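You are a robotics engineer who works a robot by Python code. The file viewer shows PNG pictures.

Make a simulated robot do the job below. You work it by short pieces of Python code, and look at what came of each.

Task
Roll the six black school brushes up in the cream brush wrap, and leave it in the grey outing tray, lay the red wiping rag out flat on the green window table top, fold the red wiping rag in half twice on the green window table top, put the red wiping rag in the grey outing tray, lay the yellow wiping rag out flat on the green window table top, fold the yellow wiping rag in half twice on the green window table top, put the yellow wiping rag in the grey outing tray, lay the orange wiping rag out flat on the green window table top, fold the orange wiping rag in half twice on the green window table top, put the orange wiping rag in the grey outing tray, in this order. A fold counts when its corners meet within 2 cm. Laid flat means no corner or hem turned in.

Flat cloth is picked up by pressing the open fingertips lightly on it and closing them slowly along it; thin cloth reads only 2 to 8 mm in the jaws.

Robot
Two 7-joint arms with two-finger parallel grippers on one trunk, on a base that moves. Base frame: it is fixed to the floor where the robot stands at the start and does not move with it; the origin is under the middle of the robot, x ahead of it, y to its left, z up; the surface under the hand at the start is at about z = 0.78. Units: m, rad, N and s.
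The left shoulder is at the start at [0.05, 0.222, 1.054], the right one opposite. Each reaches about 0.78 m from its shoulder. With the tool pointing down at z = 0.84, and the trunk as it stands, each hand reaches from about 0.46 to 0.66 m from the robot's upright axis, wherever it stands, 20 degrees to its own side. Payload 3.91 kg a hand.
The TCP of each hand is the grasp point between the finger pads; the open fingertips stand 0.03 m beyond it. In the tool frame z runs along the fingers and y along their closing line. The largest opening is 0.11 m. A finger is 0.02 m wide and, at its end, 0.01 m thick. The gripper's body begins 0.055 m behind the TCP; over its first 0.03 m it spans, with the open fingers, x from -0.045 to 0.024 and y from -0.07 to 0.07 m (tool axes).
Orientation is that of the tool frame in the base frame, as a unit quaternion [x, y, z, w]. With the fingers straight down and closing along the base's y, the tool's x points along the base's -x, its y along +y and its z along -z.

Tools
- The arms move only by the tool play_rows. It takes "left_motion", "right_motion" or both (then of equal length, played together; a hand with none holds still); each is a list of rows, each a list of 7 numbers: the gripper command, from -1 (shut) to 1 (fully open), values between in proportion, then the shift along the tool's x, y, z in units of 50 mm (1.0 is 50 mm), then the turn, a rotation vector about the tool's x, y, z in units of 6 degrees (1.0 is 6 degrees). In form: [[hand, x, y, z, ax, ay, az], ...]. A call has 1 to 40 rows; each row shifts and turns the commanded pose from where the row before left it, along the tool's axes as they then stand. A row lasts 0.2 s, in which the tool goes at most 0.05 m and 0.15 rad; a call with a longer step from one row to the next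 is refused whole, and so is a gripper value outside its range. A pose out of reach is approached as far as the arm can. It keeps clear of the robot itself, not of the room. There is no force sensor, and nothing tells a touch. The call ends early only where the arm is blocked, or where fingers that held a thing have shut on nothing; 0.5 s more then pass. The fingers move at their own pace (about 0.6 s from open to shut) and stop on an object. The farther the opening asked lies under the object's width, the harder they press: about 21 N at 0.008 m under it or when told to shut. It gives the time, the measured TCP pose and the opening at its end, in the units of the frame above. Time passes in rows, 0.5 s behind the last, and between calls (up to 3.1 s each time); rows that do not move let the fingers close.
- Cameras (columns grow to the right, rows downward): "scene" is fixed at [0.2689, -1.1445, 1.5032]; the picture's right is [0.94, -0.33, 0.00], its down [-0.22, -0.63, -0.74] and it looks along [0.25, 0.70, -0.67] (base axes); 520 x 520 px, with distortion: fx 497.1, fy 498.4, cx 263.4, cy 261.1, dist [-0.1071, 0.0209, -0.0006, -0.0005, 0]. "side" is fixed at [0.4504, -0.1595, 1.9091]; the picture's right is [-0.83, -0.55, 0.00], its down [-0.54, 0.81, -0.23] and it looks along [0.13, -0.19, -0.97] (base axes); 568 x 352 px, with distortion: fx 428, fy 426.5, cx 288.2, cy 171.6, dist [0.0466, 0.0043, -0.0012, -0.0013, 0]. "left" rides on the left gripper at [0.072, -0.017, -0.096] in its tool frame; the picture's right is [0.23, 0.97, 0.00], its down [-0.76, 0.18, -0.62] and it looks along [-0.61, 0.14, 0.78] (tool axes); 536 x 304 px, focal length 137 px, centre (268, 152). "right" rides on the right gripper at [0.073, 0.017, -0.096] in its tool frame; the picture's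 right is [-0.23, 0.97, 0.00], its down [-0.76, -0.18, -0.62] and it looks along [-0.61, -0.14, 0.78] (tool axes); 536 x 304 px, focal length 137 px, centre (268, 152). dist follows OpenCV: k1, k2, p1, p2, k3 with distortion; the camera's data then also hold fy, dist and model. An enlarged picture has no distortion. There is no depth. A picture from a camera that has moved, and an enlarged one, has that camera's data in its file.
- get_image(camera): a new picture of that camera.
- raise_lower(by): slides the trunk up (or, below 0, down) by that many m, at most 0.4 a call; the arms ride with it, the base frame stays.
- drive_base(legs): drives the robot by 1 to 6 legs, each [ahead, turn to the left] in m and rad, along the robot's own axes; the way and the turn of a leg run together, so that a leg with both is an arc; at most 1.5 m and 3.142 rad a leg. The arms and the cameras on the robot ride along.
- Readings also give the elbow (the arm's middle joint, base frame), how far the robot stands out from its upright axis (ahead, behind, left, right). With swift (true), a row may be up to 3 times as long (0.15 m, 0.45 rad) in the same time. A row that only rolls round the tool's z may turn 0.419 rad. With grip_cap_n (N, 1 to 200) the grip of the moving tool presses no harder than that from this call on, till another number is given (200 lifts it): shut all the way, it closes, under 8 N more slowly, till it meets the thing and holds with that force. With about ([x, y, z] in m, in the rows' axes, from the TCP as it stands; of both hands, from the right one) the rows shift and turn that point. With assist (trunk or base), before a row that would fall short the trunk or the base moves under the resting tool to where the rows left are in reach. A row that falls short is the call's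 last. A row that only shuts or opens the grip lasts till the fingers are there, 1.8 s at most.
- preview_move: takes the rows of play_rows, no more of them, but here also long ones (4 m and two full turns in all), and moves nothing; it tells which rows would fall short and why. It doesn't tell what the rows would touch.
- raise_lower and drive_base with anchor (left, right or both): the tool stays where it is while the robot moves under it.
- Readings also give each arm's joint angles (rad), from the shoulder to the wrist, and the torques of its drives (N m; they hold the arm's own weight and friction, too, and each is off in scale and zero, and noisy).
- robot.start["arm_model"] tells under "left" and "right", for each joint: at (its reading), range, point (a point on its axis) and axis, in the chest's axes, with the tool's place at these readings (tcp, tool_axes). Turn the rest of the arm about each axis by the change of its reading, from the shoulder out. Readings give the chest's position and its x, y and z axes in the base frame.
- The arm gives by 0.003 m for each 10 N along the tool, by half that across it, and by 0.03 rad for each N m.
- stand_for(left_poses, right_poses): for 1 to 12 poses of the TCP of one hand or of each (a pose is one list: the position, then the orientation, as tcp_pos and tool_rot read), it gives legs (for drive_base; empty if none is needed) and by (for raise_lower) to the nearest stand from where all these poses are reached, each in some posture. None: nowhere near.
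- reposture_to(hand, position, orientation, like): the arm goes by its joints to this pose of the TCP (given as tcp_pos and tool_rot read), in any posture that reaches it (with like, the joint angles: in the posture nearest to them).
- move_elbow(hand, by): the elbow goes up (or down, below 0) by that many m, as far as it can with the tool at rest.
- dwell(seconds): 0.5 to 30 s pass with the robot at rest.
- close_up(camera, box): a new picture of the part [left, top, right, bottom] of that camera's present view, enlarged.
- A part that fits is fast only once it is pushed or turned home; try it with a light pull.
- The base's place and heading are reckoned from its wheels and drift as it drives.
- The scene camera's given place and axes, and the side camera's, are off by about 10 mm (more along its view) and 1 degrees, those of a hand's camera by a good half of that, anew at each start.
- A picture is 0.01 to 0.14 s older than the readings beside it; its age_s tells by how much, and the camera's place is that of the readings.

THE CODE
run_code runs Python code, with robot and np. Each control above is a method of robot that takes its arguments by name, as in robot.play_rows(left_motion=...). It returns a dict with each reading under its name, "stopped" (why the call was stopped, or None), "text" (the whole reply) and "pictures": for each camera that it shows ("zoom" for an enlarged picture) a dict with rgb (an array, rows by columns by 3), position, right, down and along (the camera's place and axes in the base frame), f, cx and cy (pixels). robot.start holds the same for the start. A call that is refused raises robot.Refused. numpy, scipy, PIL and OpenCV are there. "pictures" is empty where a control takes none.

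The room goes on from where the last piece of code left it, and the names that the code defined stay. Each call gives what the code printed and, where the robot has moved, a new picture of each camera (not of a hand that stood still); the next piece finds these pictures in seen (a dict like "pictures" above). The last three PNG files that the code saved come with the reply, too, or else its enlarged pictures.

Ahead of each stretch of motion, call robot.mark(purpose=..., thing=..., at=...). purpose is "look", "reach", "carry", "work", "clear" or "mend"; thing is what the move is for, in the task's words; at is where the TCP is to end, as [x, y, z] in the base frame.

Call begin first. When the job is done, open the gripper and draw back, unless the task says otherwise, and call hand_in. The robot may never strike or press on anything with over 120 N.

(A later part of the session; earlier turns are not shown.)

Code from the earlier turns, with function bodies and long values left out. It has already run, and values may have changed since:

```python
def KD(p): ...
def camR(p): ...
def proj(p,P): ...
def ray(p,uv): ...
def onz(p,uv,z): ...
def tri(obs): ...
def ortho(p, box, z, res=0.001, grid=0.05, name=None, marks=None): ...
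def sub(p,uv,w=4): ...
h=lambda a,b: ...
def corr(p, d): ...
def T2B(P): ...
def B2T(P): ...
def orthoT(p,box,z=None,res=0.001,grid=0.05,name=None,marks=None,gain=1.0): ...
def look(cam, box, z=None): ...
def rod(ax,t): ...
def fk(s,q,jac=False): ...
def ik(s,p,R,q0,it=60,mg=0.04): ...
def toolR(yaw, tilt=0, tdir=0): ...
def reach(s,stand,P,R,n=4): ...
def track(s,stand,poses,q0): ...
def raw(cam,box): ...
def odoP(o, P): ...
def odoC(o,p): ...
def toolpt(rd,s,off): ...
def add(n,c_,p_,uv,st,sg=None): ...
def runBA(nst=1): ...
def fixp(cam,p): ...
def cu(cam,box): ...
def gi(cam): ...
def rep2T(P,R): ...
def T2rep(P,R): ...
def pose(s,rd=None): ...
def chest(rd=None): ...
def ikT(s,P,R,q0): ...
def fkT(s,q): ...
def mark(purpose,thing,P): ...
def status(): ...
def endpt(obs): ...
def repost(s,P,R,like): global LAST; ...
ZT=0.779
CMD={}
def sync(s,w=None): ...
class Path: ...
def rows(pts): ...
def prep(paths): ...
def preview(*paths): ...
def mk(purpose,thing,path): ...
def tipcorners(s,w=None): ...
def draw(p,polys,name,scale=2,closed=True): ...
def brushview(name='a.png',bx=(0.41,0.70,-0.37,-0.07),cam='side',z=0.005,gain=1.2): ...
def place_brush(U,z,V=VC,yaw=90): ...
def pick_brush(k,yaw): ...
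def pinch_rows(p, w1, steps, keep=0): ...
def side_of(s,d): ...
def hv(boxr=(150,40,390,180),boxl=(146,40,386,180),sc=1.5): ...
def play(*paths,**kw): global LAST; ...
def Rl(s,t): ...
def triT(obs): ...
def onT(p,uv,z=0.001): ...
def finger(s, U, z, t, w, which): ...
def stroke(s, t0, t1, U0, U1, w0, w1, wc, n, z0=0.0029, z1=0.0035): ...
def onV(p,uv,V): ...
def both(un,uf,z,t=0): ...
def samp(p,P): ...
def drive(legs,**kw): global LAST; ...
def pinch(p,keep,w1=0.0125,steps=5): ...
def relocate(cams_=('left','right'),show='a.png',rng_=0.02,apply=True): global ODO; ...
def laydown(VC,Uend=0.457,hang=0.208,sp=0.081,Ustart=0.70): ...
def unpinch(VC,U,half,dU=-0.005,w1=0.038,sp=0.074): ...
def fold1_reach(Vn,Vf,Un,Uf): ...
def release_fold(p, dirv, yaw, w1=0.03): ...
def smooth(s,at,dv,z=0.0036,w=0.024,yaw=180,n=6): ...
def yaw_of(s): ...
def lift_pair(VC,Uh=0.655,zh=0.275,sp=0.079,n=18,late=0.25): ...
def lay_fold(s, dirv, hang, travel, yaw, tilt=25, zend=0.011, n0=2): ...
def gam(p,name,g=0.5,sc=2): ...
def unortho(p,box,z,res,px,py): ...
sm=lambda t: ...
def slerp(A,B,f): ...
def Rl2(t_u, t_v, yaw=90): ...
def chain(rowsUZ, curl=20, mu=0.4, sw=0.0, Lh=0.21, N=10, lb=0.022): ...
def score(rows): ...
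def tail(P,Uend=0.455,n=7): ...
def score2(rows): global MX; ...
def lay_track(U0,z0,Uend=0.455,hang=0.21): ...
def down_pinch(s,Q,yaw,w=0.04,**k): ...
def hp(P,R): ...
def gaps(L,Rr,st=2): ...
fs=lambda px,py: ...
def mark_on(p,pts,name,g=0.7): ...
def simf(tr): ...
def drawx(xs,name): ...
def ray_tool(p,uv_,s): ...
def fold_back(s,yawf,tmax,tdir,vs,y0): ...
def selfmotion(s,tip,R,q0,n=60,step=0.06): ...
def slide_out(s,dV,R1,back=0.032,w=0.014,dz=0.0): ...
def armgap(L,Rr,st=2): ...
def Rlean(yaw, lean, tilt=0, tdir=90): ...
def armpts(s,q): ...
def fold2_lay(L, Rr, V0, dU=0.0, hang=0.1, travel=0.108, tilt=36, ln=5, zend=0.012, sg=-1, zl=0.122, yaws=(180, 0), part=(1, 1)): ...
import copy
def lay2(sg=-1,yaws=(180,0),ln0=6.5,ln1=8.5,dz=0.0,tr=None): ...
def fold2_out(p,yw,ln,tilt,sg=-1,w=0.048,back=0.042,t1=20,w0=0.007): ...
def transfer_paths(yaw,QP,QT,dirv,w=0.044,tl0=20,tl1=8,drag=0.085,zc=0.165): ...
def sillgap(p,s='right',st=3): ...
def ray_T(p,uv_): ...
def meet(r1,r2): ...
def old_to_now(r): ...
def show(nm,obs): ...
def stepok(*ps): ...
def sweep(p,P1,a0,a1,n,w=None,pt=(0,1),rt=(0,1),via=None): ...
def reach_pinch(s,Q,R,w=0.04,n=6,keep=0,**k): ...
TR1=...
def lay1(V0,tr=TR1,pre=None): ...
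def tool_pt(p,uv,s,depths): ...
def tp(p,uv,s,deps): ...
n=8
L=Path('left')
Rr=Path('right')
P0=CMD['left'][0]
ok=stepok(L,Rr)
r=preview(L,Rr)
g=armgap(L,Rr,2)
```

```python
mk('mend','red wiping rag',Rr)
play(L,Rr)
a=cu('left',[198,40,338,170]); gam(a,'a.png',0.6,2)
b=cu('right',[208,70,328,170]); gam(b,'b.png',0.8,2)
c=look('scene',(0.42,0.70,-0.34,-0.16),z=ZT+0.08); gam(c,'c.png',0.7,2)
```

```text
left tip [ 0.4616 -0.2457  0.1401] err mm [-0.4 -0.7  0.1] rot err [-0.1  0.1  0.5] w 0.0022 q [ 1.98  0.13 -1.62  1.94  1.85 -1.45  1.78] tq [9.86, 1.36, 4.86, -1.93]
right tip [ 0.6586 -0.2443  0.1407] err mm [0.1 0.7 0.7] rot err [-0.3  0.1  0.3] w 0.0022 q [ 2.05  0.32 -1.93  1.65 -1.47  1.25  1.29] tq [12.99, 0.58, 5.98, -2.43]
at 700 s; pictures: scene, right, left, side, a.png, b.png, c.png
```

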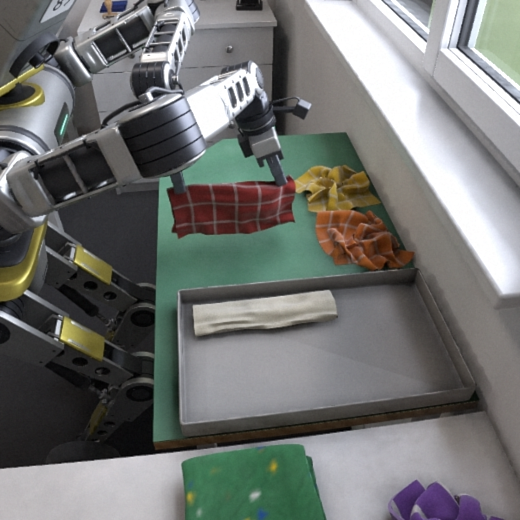

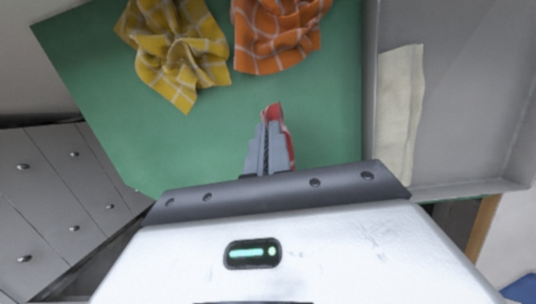

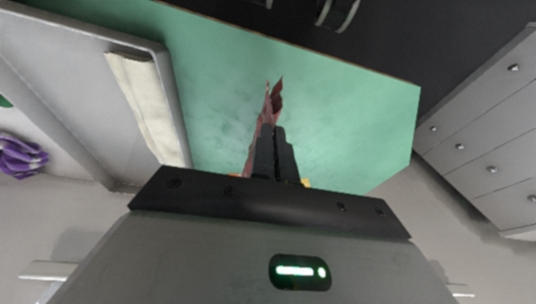

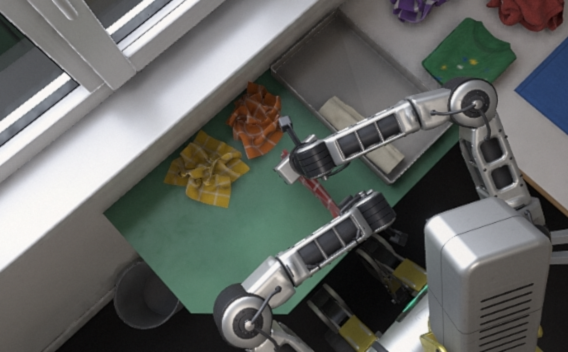

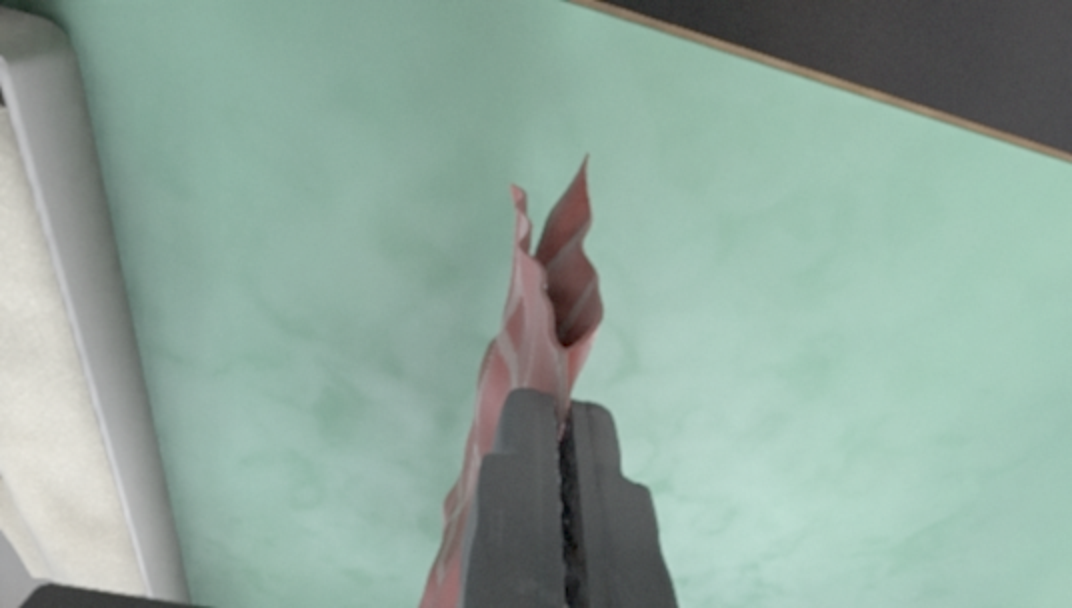

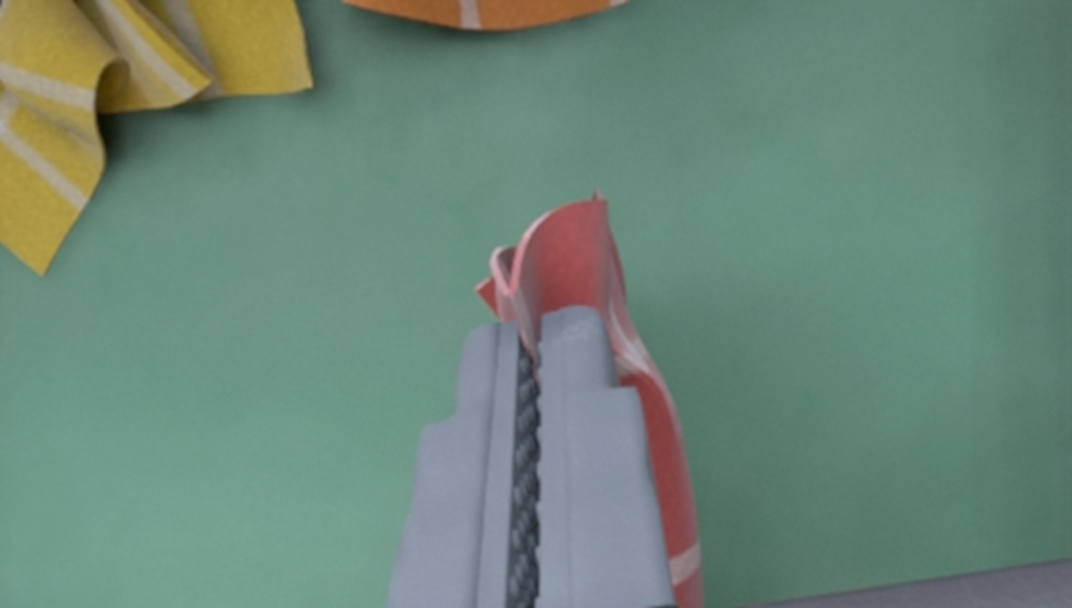

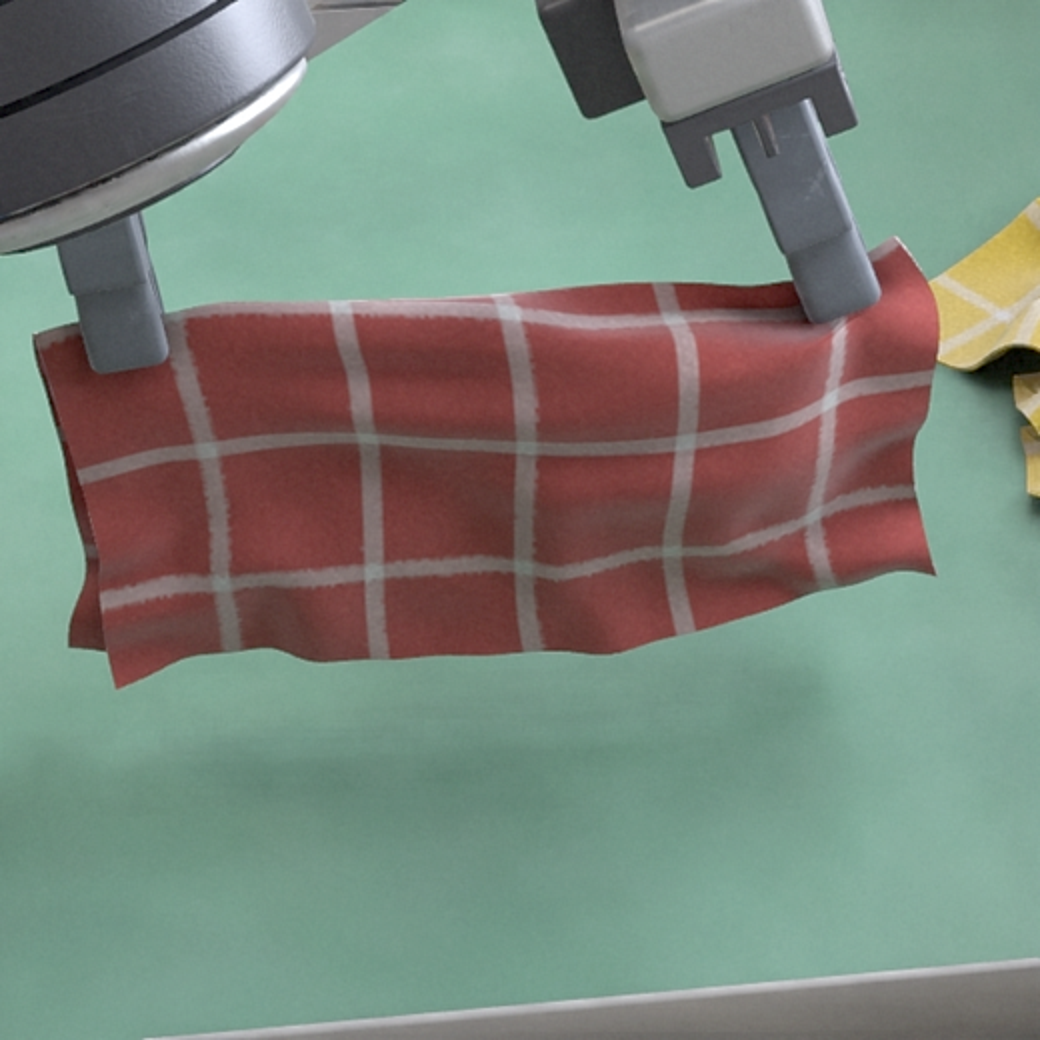

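```python
print('FT',triT([(b,h(597,190)),(c,h(935,575))]))
print('NT',triT([(a,h(513,185)),(c,h(117,688))]))
print('NB',triT([(a,h(588,155)),(c,h(69,646))]))
for z in (0.025,0.03,0.035,0.04,0.05): print('FB',onT(b,h(477,288),z))
d=look('side',(0.62,0.72,-0.29,-0.19),z=ZT+0.05); gam(d,'d.png',0.6,2)
b2=cu('right',[245,90,295,135]); gam(b2,'b.png',0.8,2)
```

```text
FT (array([ 0.688 , -0.2585,  0.0472]), array([0., 0.]))
NT (array([ 0.4455, -0.2627,  0.0315]), array([0.0008, 0.0008]))
NB (array([ 0.4314, -0.2413,  0.0309]), array([0.001, 0.001]))
FB [ 0.668  -0.2168  0.025 ]
FB [ 0.6683 -0.2176  0.03  ]
FB [ 0.6686 -0.2184  0.035 ]
FB [ 0.6688 -0.2192  0.04  ]
FB [ 0.6694 -0.2208  0.05  ]
at 701 s; pictures: d.png, b.png
```

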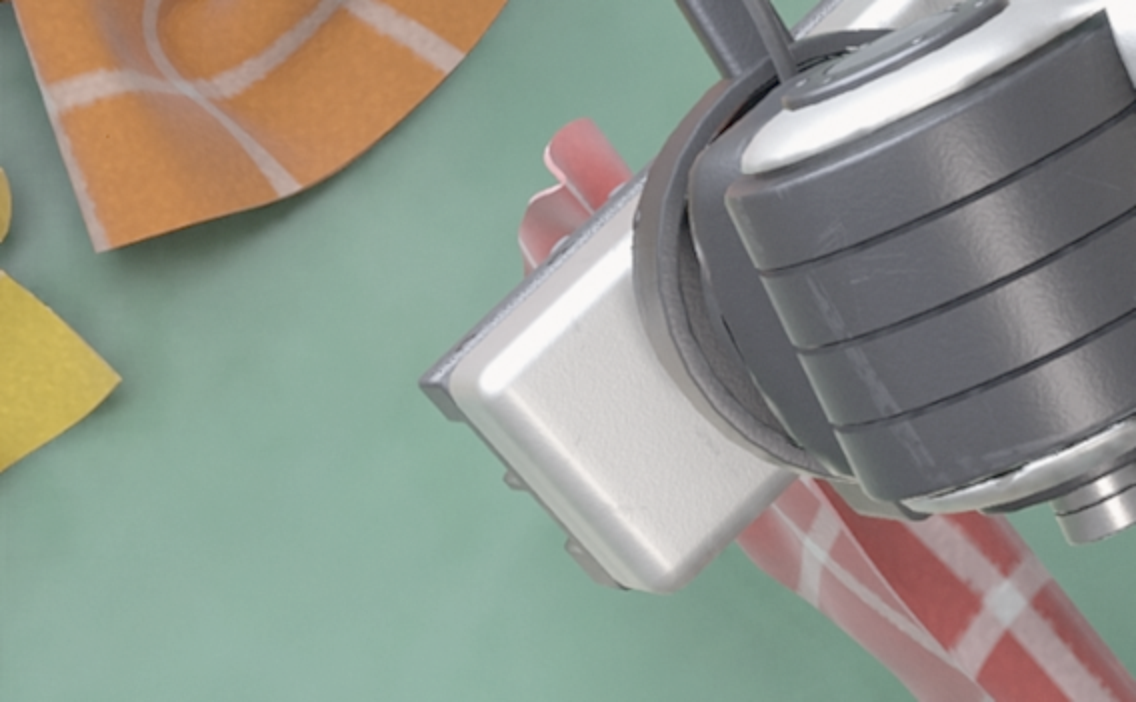

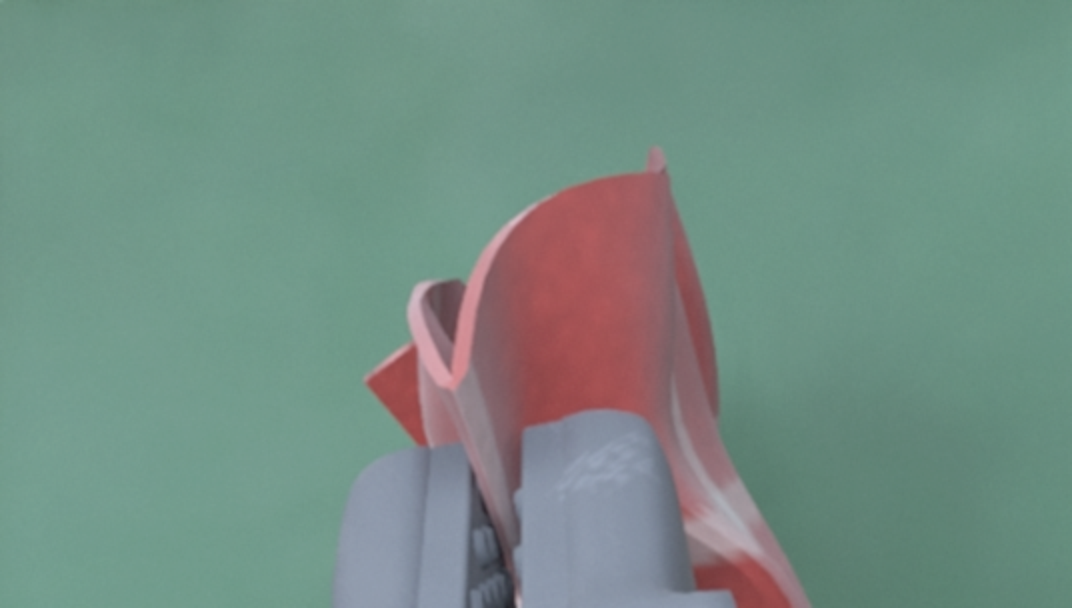

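```python
L=Path('left').to((0.461,-0.315,0.135),toolR(180,0,0),n=8)
Rr=Path('right').to((0.657,-0.315,0.135),toolR(0,9,0),n=8)
ok=stepok(L,Rr); r=preview(L,Rr); print(r['text'][:100]); armgap(L,Rr,2)
if ok and 'every row' in r['text']:
    mk('work','red wiping rag',Rr)
    play(L,Rr)
    a=cu('left',[228,60,308,140]); gam(a,'a.png',0.6,2)
    b=cu('right',[228,70,308,150]); gam(b,'b.png',0.8,2)
    c=look('scene',(0.42,0.70,-0.41,-0.23),z=ZT+0.08); gam(c,'c.png',0.7,2)
```

```text
max step 0.031 0.011
8 rows: every row is in reach
every row is in reach
(0, 46, (0.37)) (2, 47, (0.37)) (4, 51, (0.37)) (6, 53, (0.37)) (8, 52, (0.35))
[ 1.92 -0.09 -1.61  1.64  1.92 -1.48  1.7 ] [ 2.01  0.49 -1.93  1.59 -1.32  1.35  1.04]
left tip [ 0.4617 -0.3154  0.1357] err mm [ 0.7 -0.4  0.7] rot err [ 0.  -0.1  0.1] w 0.0022 q [ 1.93 -0.09 -1.61  1.64  1.92 -1.48  1.7 ] tq [9.55, 3.31, 5.56, -1.47]
right tip [ 0.6575 -0.3149  0.1359] err mm [0.5 0.1 0.9] rot err [-0.2 -0.1 -0. ] w 0.0022 q [ 2.01  0.48 -1.92  1.58 -1.32  1.36  1.04] tq [13.4, -0.08, 5.77, -1.49]
at 704 s; pictures: scene, right, left, side, a.png, b.png, c.png
```

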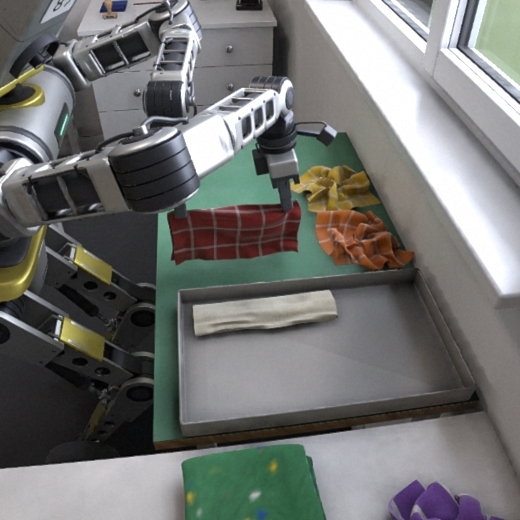

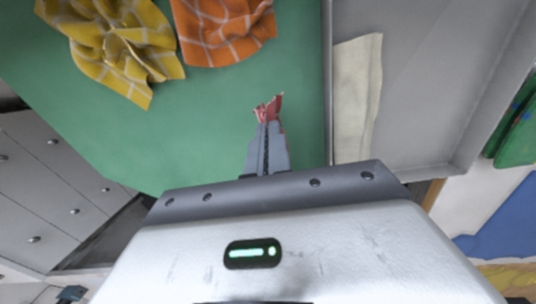

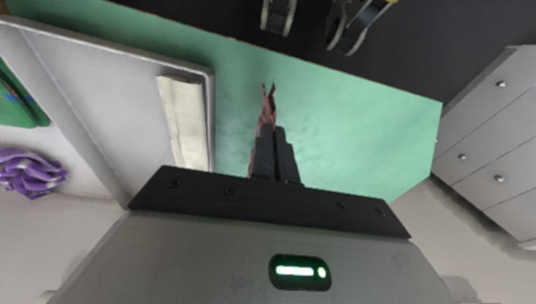

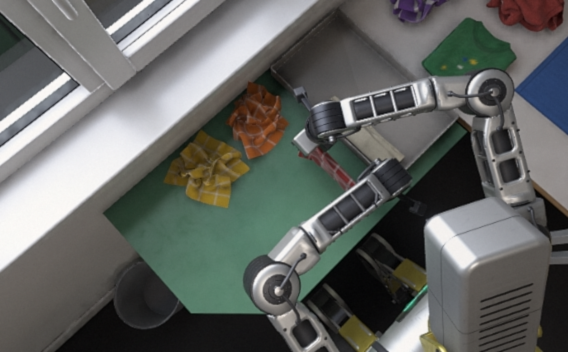

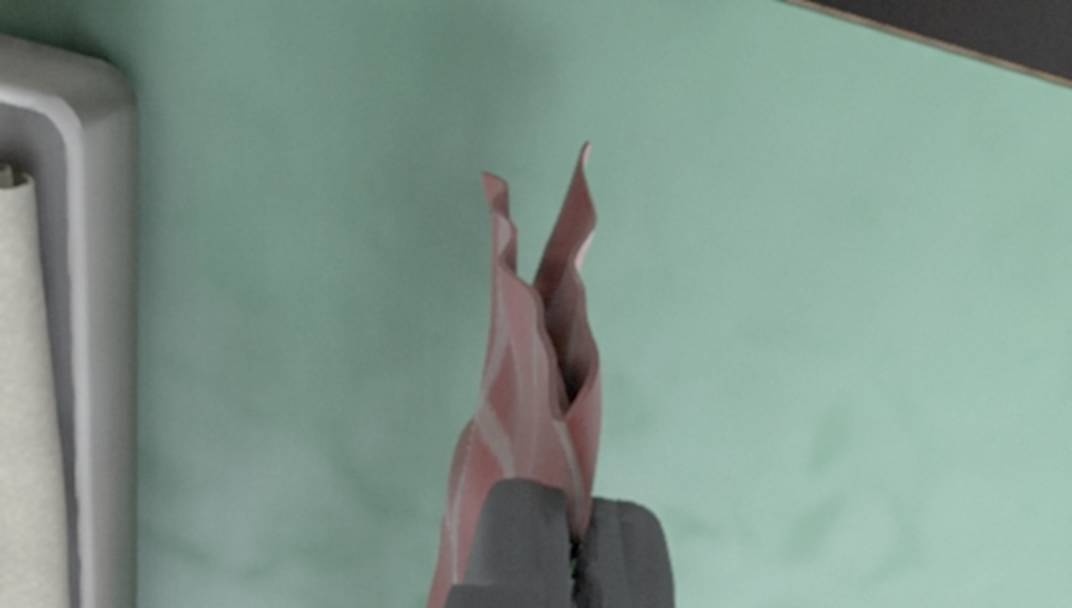

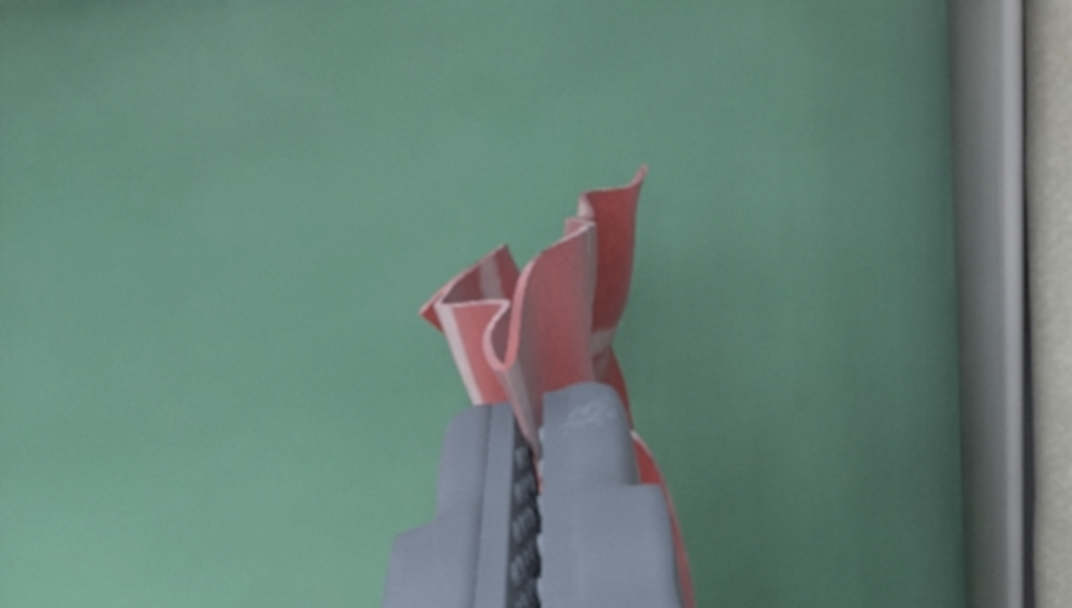

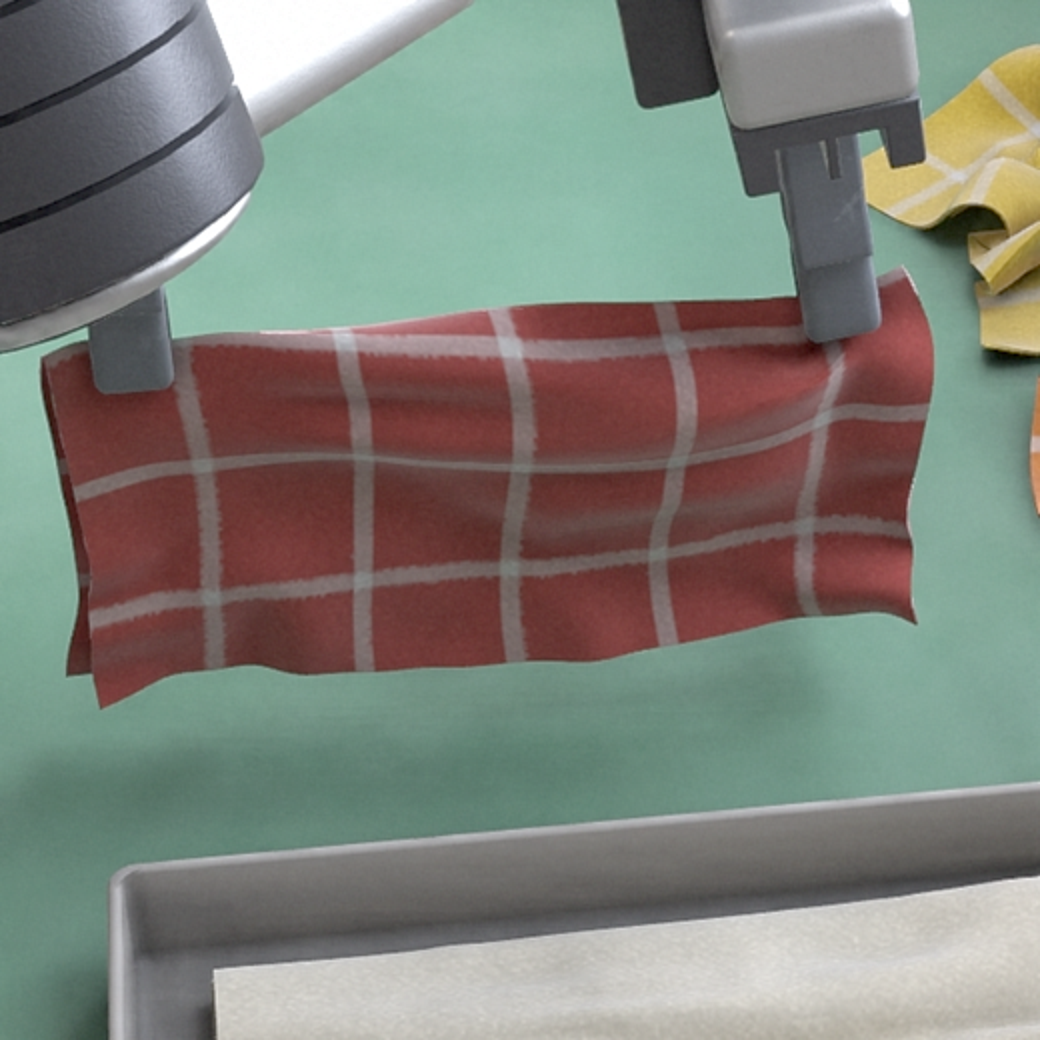

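```python
from scipy.spatial.transform import Rotation as Rot
def Rtl(yaw,lean,tilt,tdir):
    # lean: fingers toward +U, then tilt toward tdir
    ax=np.array([np.sin(np.radians(tdir)),-np.cos(np.radians(tdir)),0])
    return Rot.from_rotvec(ax*np.radians(tilt)).as_matrix()@toolR(yaw,lean,0)
print(Rtl(0,0,25,90).round(2),toolR(0,25,90).round(2))
def lay1b(V0,sg,tr=TR1,pre=8,leans=(0,5),Us=None):
    out=[]
    for k,(s,yw) in enumerate((('left',180),('right',0))):
        p=Path(s); U=p.end[0][0] if Us is None else Us[k]
        if pre: p.to((U,V0,0.137),Rtl(yw,leans[k],0,0),n=pre)
        for dv,z,t in tr: p.add(np.array([U,V0+sg*dv,z]),Rtl(yw,leans[k],t,-90*sg),0)
        out.append(p)
    return out
L,Rr=lay1b(-0.125,-1,pre=9,Us=(0.461,0.6563))
ok=stepok(L,Rr); r=preview(L,Rr); print(r['text'][:300]); armgap(L,Rr,2)
```

```text
[[ 1.    0.    0.  ]
 [-0.   -0.91  0.42]
 [ 0.   -0.42 -0.91]] [[ 1.    0.    0.  ]
 [-0.   -0.91  0.42]
 [ 0.   -0.42 -0.91]]
max step 0.052 0.028
23 rows: every row is in reach
every row is in reach
(0, 52, (0.35)) (2, 57, (0.35)) (4, 64, (0.36)) (6, 68, (0.36)) (8, 70, (0.36)) (10, 70, (0.35)) (12, 72, (0.33)) (14, 73, (0.32)) (16, 72, (0.3)) (18, 66, (0.26)) (20, 59, (0.23)) (22, 52, (0.22)) (23, 52, (0.22))
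[ 1.73 -0.32 -1.91  1.45  1.83 -1.64  1.69] [ 1.63  0.61 -1.87  1.58 -1.3   0.91  0.88]
at 707 s; pictures: scene, side
```

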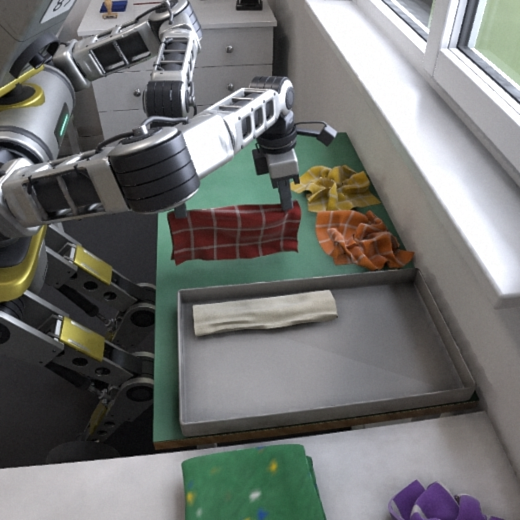

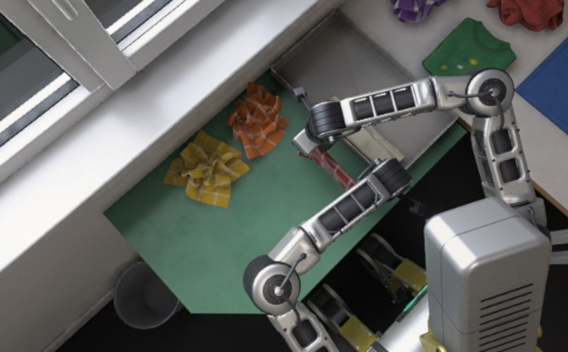

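```python
mk('work','red wiping rag',Rr)
play(L,Rr)
a=cu('left',[218,50,388,180]); gam(a,'a.png',0.6,2)
b=cu('right',[148,50,318,180]); gam(b,'b.png',0.8,2)
c=look('side',(0.42,0.70,-0.29,-0.13)); gam(c,'c.png',0.7,2)
```

```text
left tip [ 0.4612 -0.2704  0.011 ] err mm [ 0.2 -0.4  0. ] rot err [-0.  -0.2  0.1] w 0.0022 q [ 1.72 -0.32 -1.91  1.45  1.83 -1.64  1.7 ] tq [9.37, 1.45, 4.85, -1.0]
right tip [ 0.6569 -0.27    0.0123] err mm [0.6 0.  1.3] rot err [ 0.2 -0.1  0.1] w 0.0022 q [ 1.63  0.61 -1.87  1.57 -1.3   0.91  0.88] tq [13.74, 0.48, 6.19, 0.19]
at 712 s; pictures: scene, right, left, side, a.png, b.png, c.png
```

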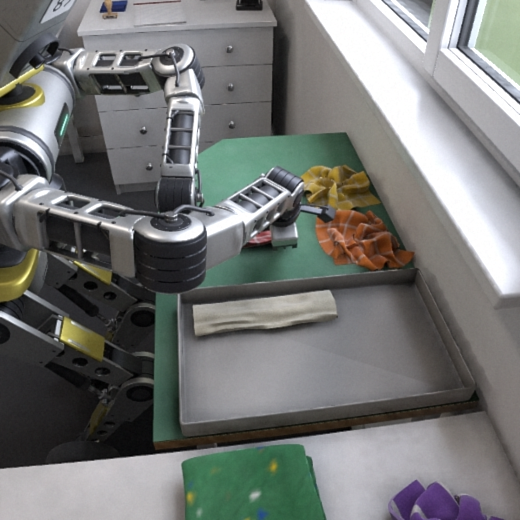

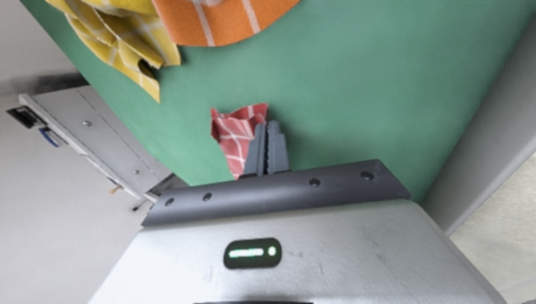

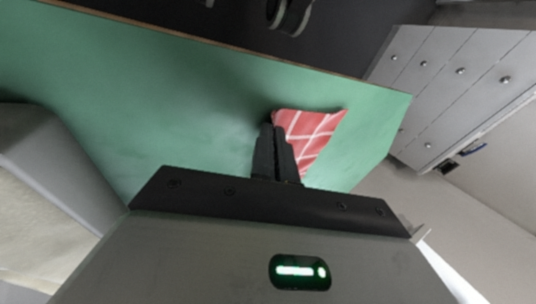

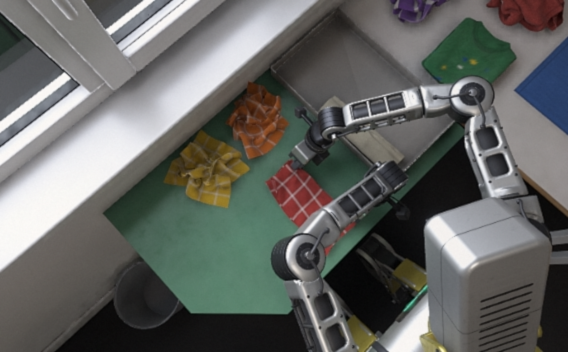

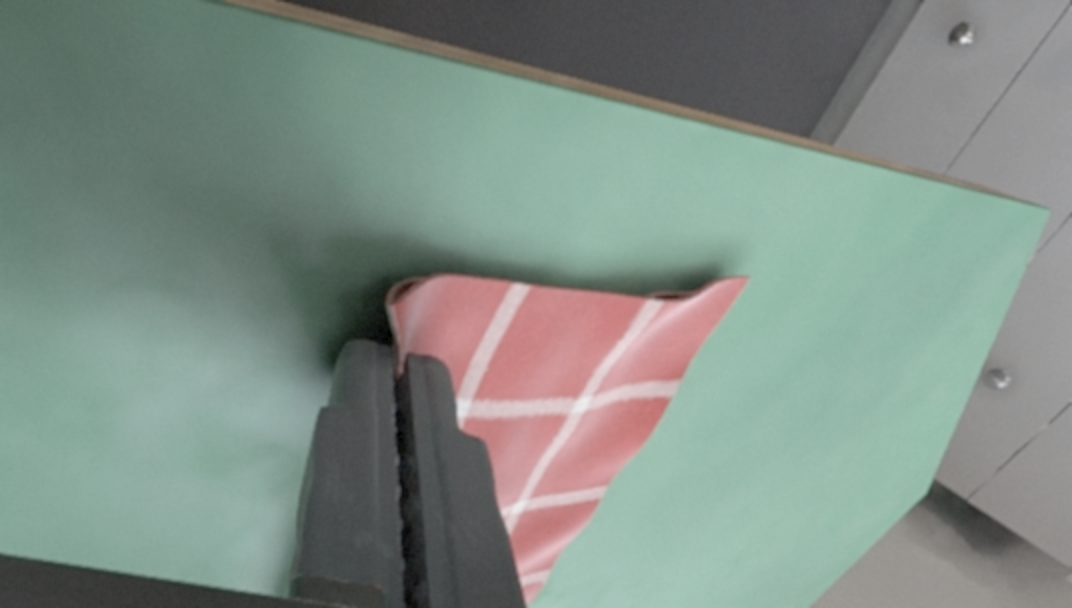

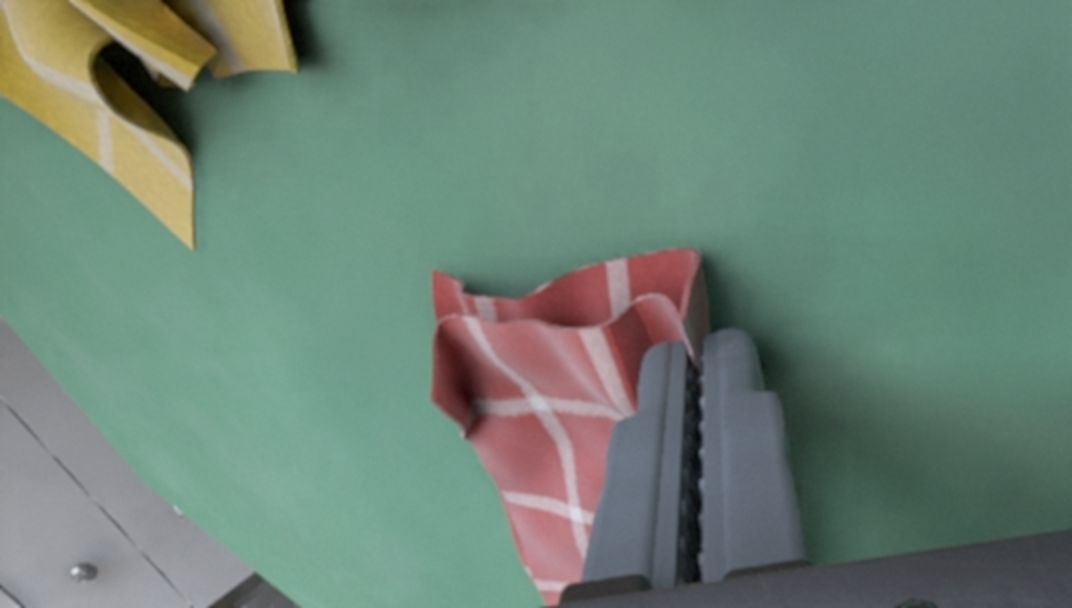

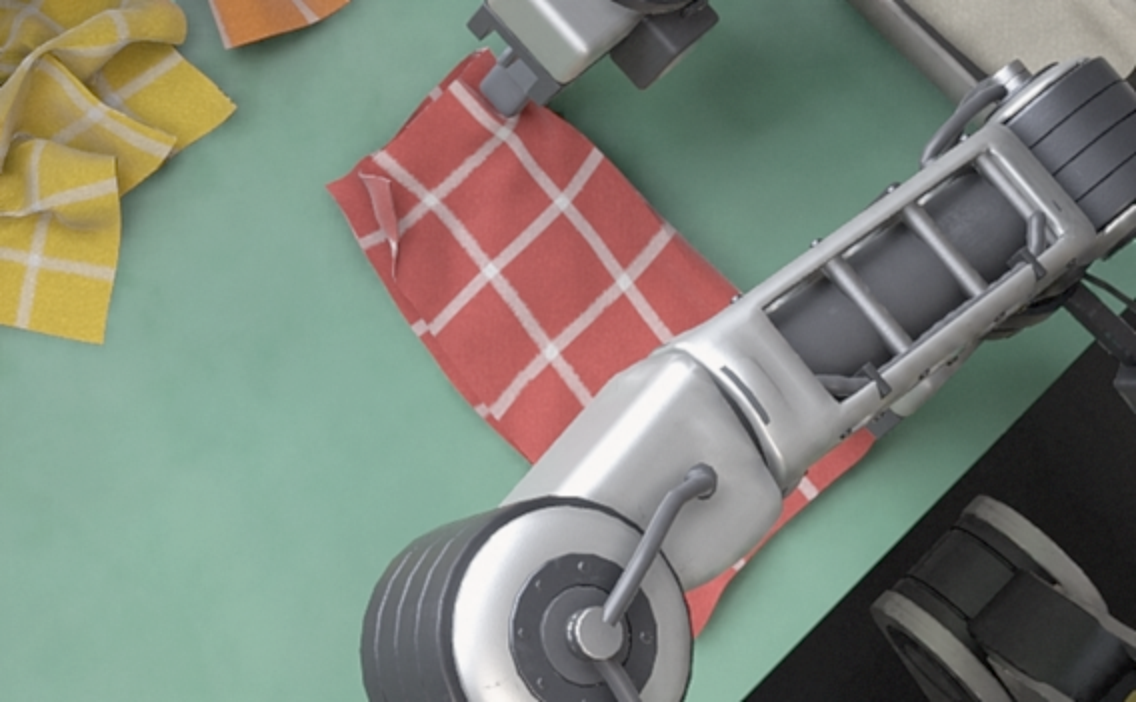

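```python
b=cu('right',[200,90,260,150]); gam(b,'b.png',0.8,2)
c=look('side',(0.62,0.70,-0.21,-0.14)); gam(c,'c.png',0.7,2)
a=cu('left',[305,92,360,132]); gam(a,'a.png',0.5,2)
```

```text
at 712 s; pictures: b.png, c.png, a.png
```

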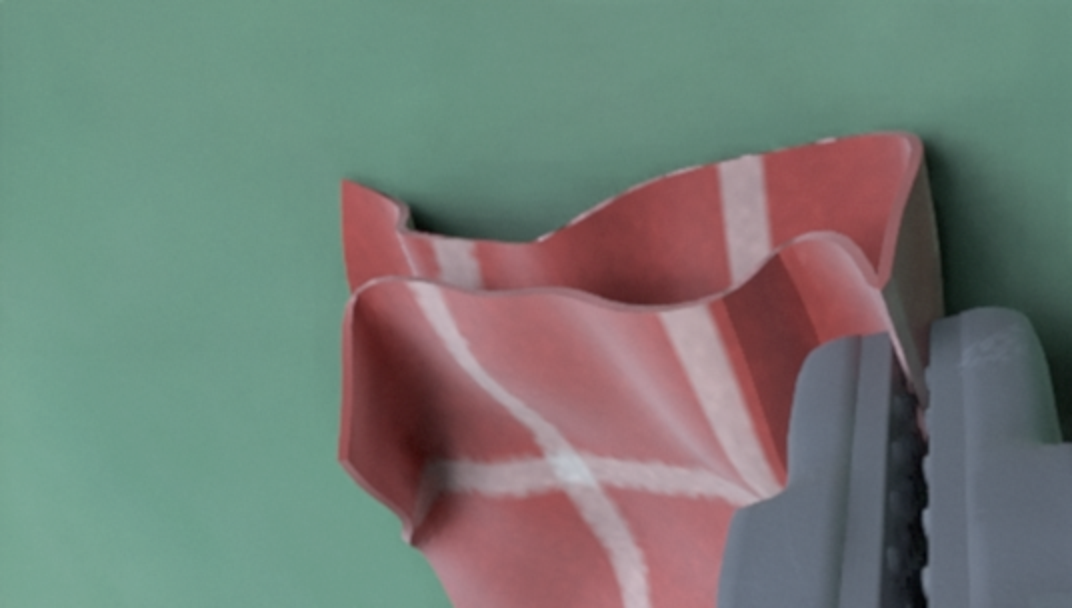

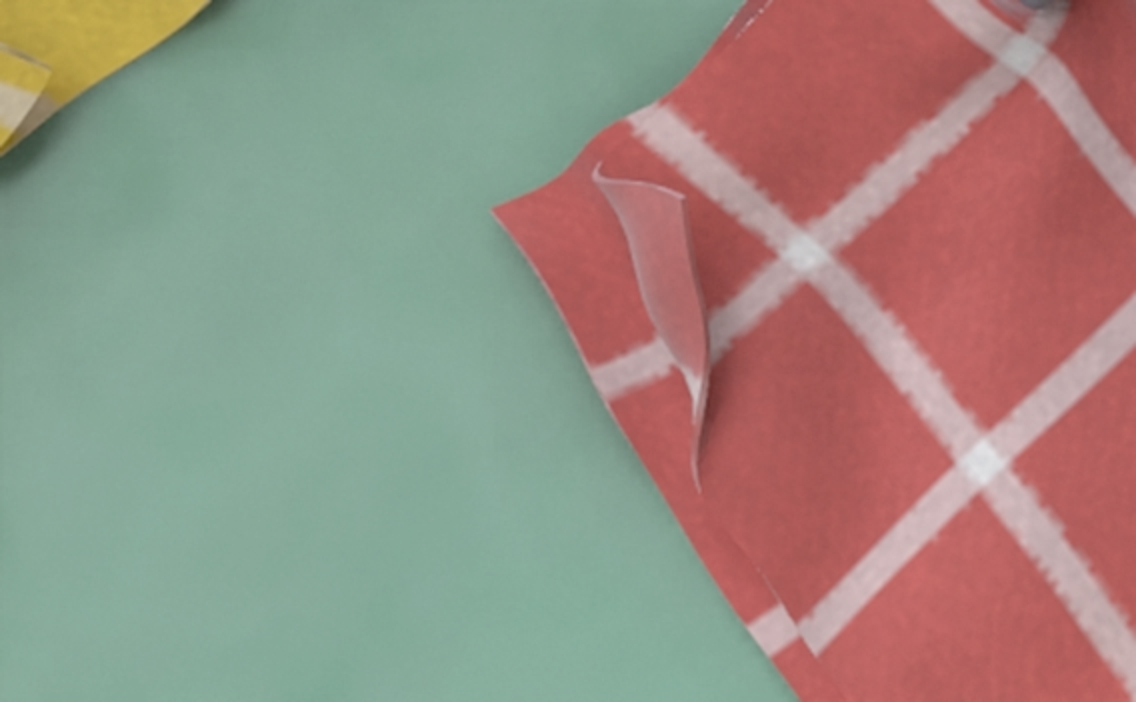

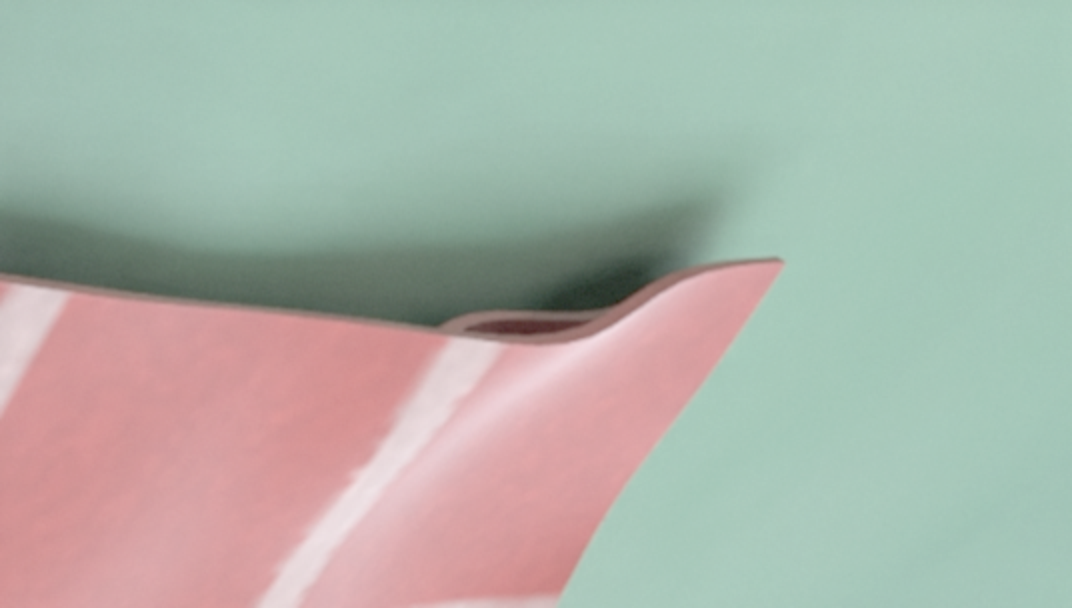

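```python
print('bottom corner',triT([(b,h(344,181)),(c,h(493,209))]))
print('flap tip',triT([(b,h(340,460)),(c,h(684,197))]))
print('kink',triT([(b,h(352,292)),(c,h(595,175))]))
print('base',triT([(b,h(412,543)),(c,h(699,490))]))
print('cross',triT([(b,h(565,467)),(c,h(803,252))]))
for z in (0.004,0.008,0.012): print(onT(a,h(783,261),z),onT(a,h(600,315),z))
sv=copy.deepcopy(CMD)
p=smooth('right',(0.65,-0.19),(0.03,0.03),yaw=0)
for x in p.pts: print(x[0].round(4),round(x[2],4))
```

```text
bottom corner (array([ 0.6838, -0.1813,  0.0018]), array([0.0003, 0.0003]))
flap tip (array([ 0.6599, -0.1992,  0.0337]), array([0.0003, 0.0003]))
kink (array([ 0.6744, -0.194 ,  0.0177]), array([0.0005, 0.0005]))
base (array([ 0.6311, -0.1728,  0.0107]), array([0.0014, 0.0014]))
cross (array([ 0.6457, -0.2093,  0.01  ]), array([0.0004, 0.0004]))
[ 0.4312 -0.1526  0.004 ] [ 0.4373 -0.1731  0.004 ]
[ 0.4297 -0.1593  0.008 ] [ 0.4356 -0.1791  0.008 ]
[ 0.4282 -0.166   0.012 ] [ 0.4339 -0.1851  0.012 ]
[ 0.6563 -0.27    0.011 ] 0
[ 0.6556 -0.2599  0.0151] 0.004
[ 0.6545 -0.2439  0.0211] 0.008
[ 0.653  -0.2241  0.0271] 0.012
[ 0.6515 -0.2036  0.0299] 0.016
[ 0.6502 -0.1896  0.0224] 0.02
[ 0.65   -0.19    0.0116] 0.024
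[ 0.65   -0.19    0.0076] 0.024
[ 0.65   -0.19    0.0036] 0.024
[ 0.65   -0.19    0.0036] 0.024
[ 0.6558 -0.1842  0.0036] 0.024
[ 0.665  -0.175   0.0036] 0.024
[ 0.6742 -0.1658  0.0036] 0.024
[ 0.68   -0.16    0.0036] 0.024
[ 0.68   -0.16    0.0036] 0.024
at 712 s; pictures: none, as the robot has not moved
```

```python
L=Path('left');Rr=Path('right')
for p,yw,ln in ((L,180,0),(Rr,0,5)):
    P,R,w=p.end
    p.add(P+np.array([0,-0.0065,-0.0015]),Rtl(yw,ln,21,90),0.014)
    p.add(P+np.array([0,-0.0146,0.0004]),Rtl(yw,ln,14,90),0.03).wait(1)
    p.to(P+np.array([0,-0.03,0.035]),Rtl(yw,ln,8,90),0.03,n=3,ease=False)
L.to((0.455,-0.15,0.035),toolR(95,32,-90),0.05,n=16,via=[(0.455,-0.23,0.075)])
Rr.to((0.641,-0.2135,0.025),toolR(0),0.003,n=9,via=[(0.645,-0.24,0.05)])
ok=stepok(L,Rr); r=preview(L,Rr); print(r['text'][:300]); armgap(L,Rr,2)
print([x[0].round(3).tolist() for x in Rr.pts[:18]])
```

```text
max step 0.122 0.014
22 rows: every row is in reach
every row is in reach
(0, 52, (0.22)) (2, 60, (0.22)) (4, 61, (0.24)) (6, 62, (0.26)) (8, 81, (0.27)) (10, 94, (0.14)) (12, 94, (0.14)) (14, 89, (0.14)) (16, 91, (0.14)) (18, 96, (0.13)) (20, 99, (0.12)) (22, 98, (0.12))
[ 1.66  0.91 -1.88  2.35  1.54 -0.81 -0.1 ] [ 1.76  0.16 -1.95  1.33 -1.3   1.29  1.1 ]
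[[0.656, -0.27, 0.011], [0.656, -0.276, 0.01], [0.656, -0.285, 0.011], [0.656, -0.285, 0.011], [0.656, -0.29, 0.023], [0.656, -0.295, 0.034], [0.656, -0.3, 0.046], [0.655, -0.294, 0.046], [0.653, -0.285, 0.047], [0.651, -0.274, 0.046], [0.649, -0.261, 0.045], [0.647, -0.248, 0.043], [0.645, -0.236, 0.039], [0.643, -0.226, 0.034], [0.642, -0.218, 0.029], [0.641, -0.214, 0.025], [0.641, -0.214, 0.025], [0.641, -0.214, 0.025]]
at 712 s; pictures: scene, side
```

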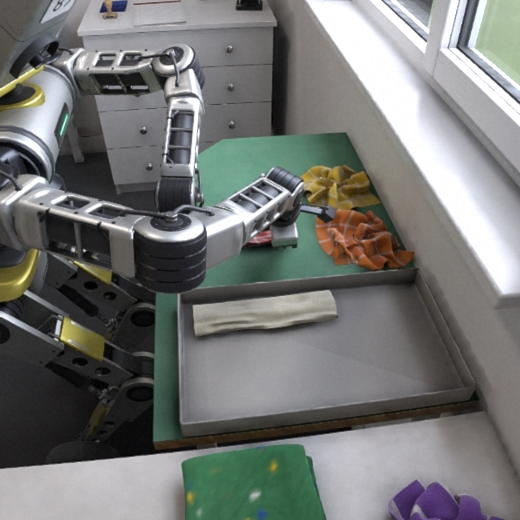

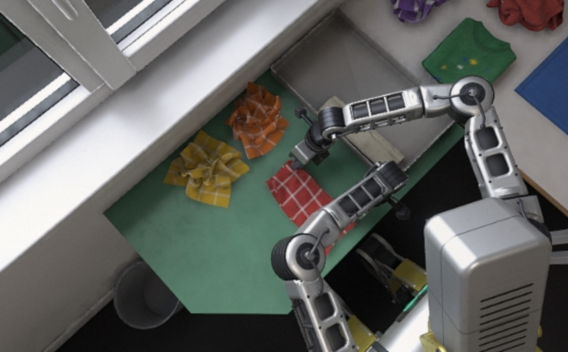

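```python
L=Path('left');Rr=Path('right')
for p,yw,ln in ((L,180,0),(Rr,0,5)):
    P,R,w=p.end
    p.add(P+np.array([0,-0.0065,-0.0015]),Rtl(yw,ln,21,90),0.014)
    p.add(P+np.array([0,-0.0146,0.0004]),Rtl(yw,ln,14,90),0.03).wait(1)
    p.to(P+np.array([0,-0.03,0.035]),Rtl(yw,ln,8,90),0.03,n=3,ease=False)
L.to((0.455,-0.15,0.035),toolR(95,32,-90),0.05,n=15,via=[(0.455,-0.23,0.075)])
Rr.to((0.638,-0.218,0.028),toolR(0),0.003,n=9,via=[(0.645,-0.245,0.052)])
ok=stepok(L,Rr); r=preview(L,Rr)
if ok and 'every row' in r['text']:
    mk('clear','red wiping rag',Rr)
    play(L,Rr)
    a=cu('left',[178,80,338,190]); gam(a,'a.png',0.6,2)
    b=cu('right',[198,70,338,160]); gam(b,'b.png',0.8,2)
    c=look('scene',(0.42,0.70,-0.30,-0.14)); gam(c,'c.png',0.7,2)
```

```text
max step 0.122 0.015
21 rows: every row is in reach
left tip [ 0.4548 -0.15    0.0347] err mm [-0.2 -0.  -0.3] rot err [0.1 0.1 0.1] w 0.0502 q [ 1.66  0.91 -1.88  2.35  1.54 -0.81 -0.09] tq [8.48, -0.52, 4.99, 0.53]
right tip [ 0.6387 -0.2178  0.029 ] err mm [0.7 0.2 1. ] rot err [-0.2 -0.3  0. ] w 0.0031 q [ 1.77  0.17 -1.95  1.35 -1.3   1.29  1.11] tq [14.59, 0.48, 5.66, -1.21]
at 717 s; pictures: scene, right, left, side, a.png, b.png, c.png
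```

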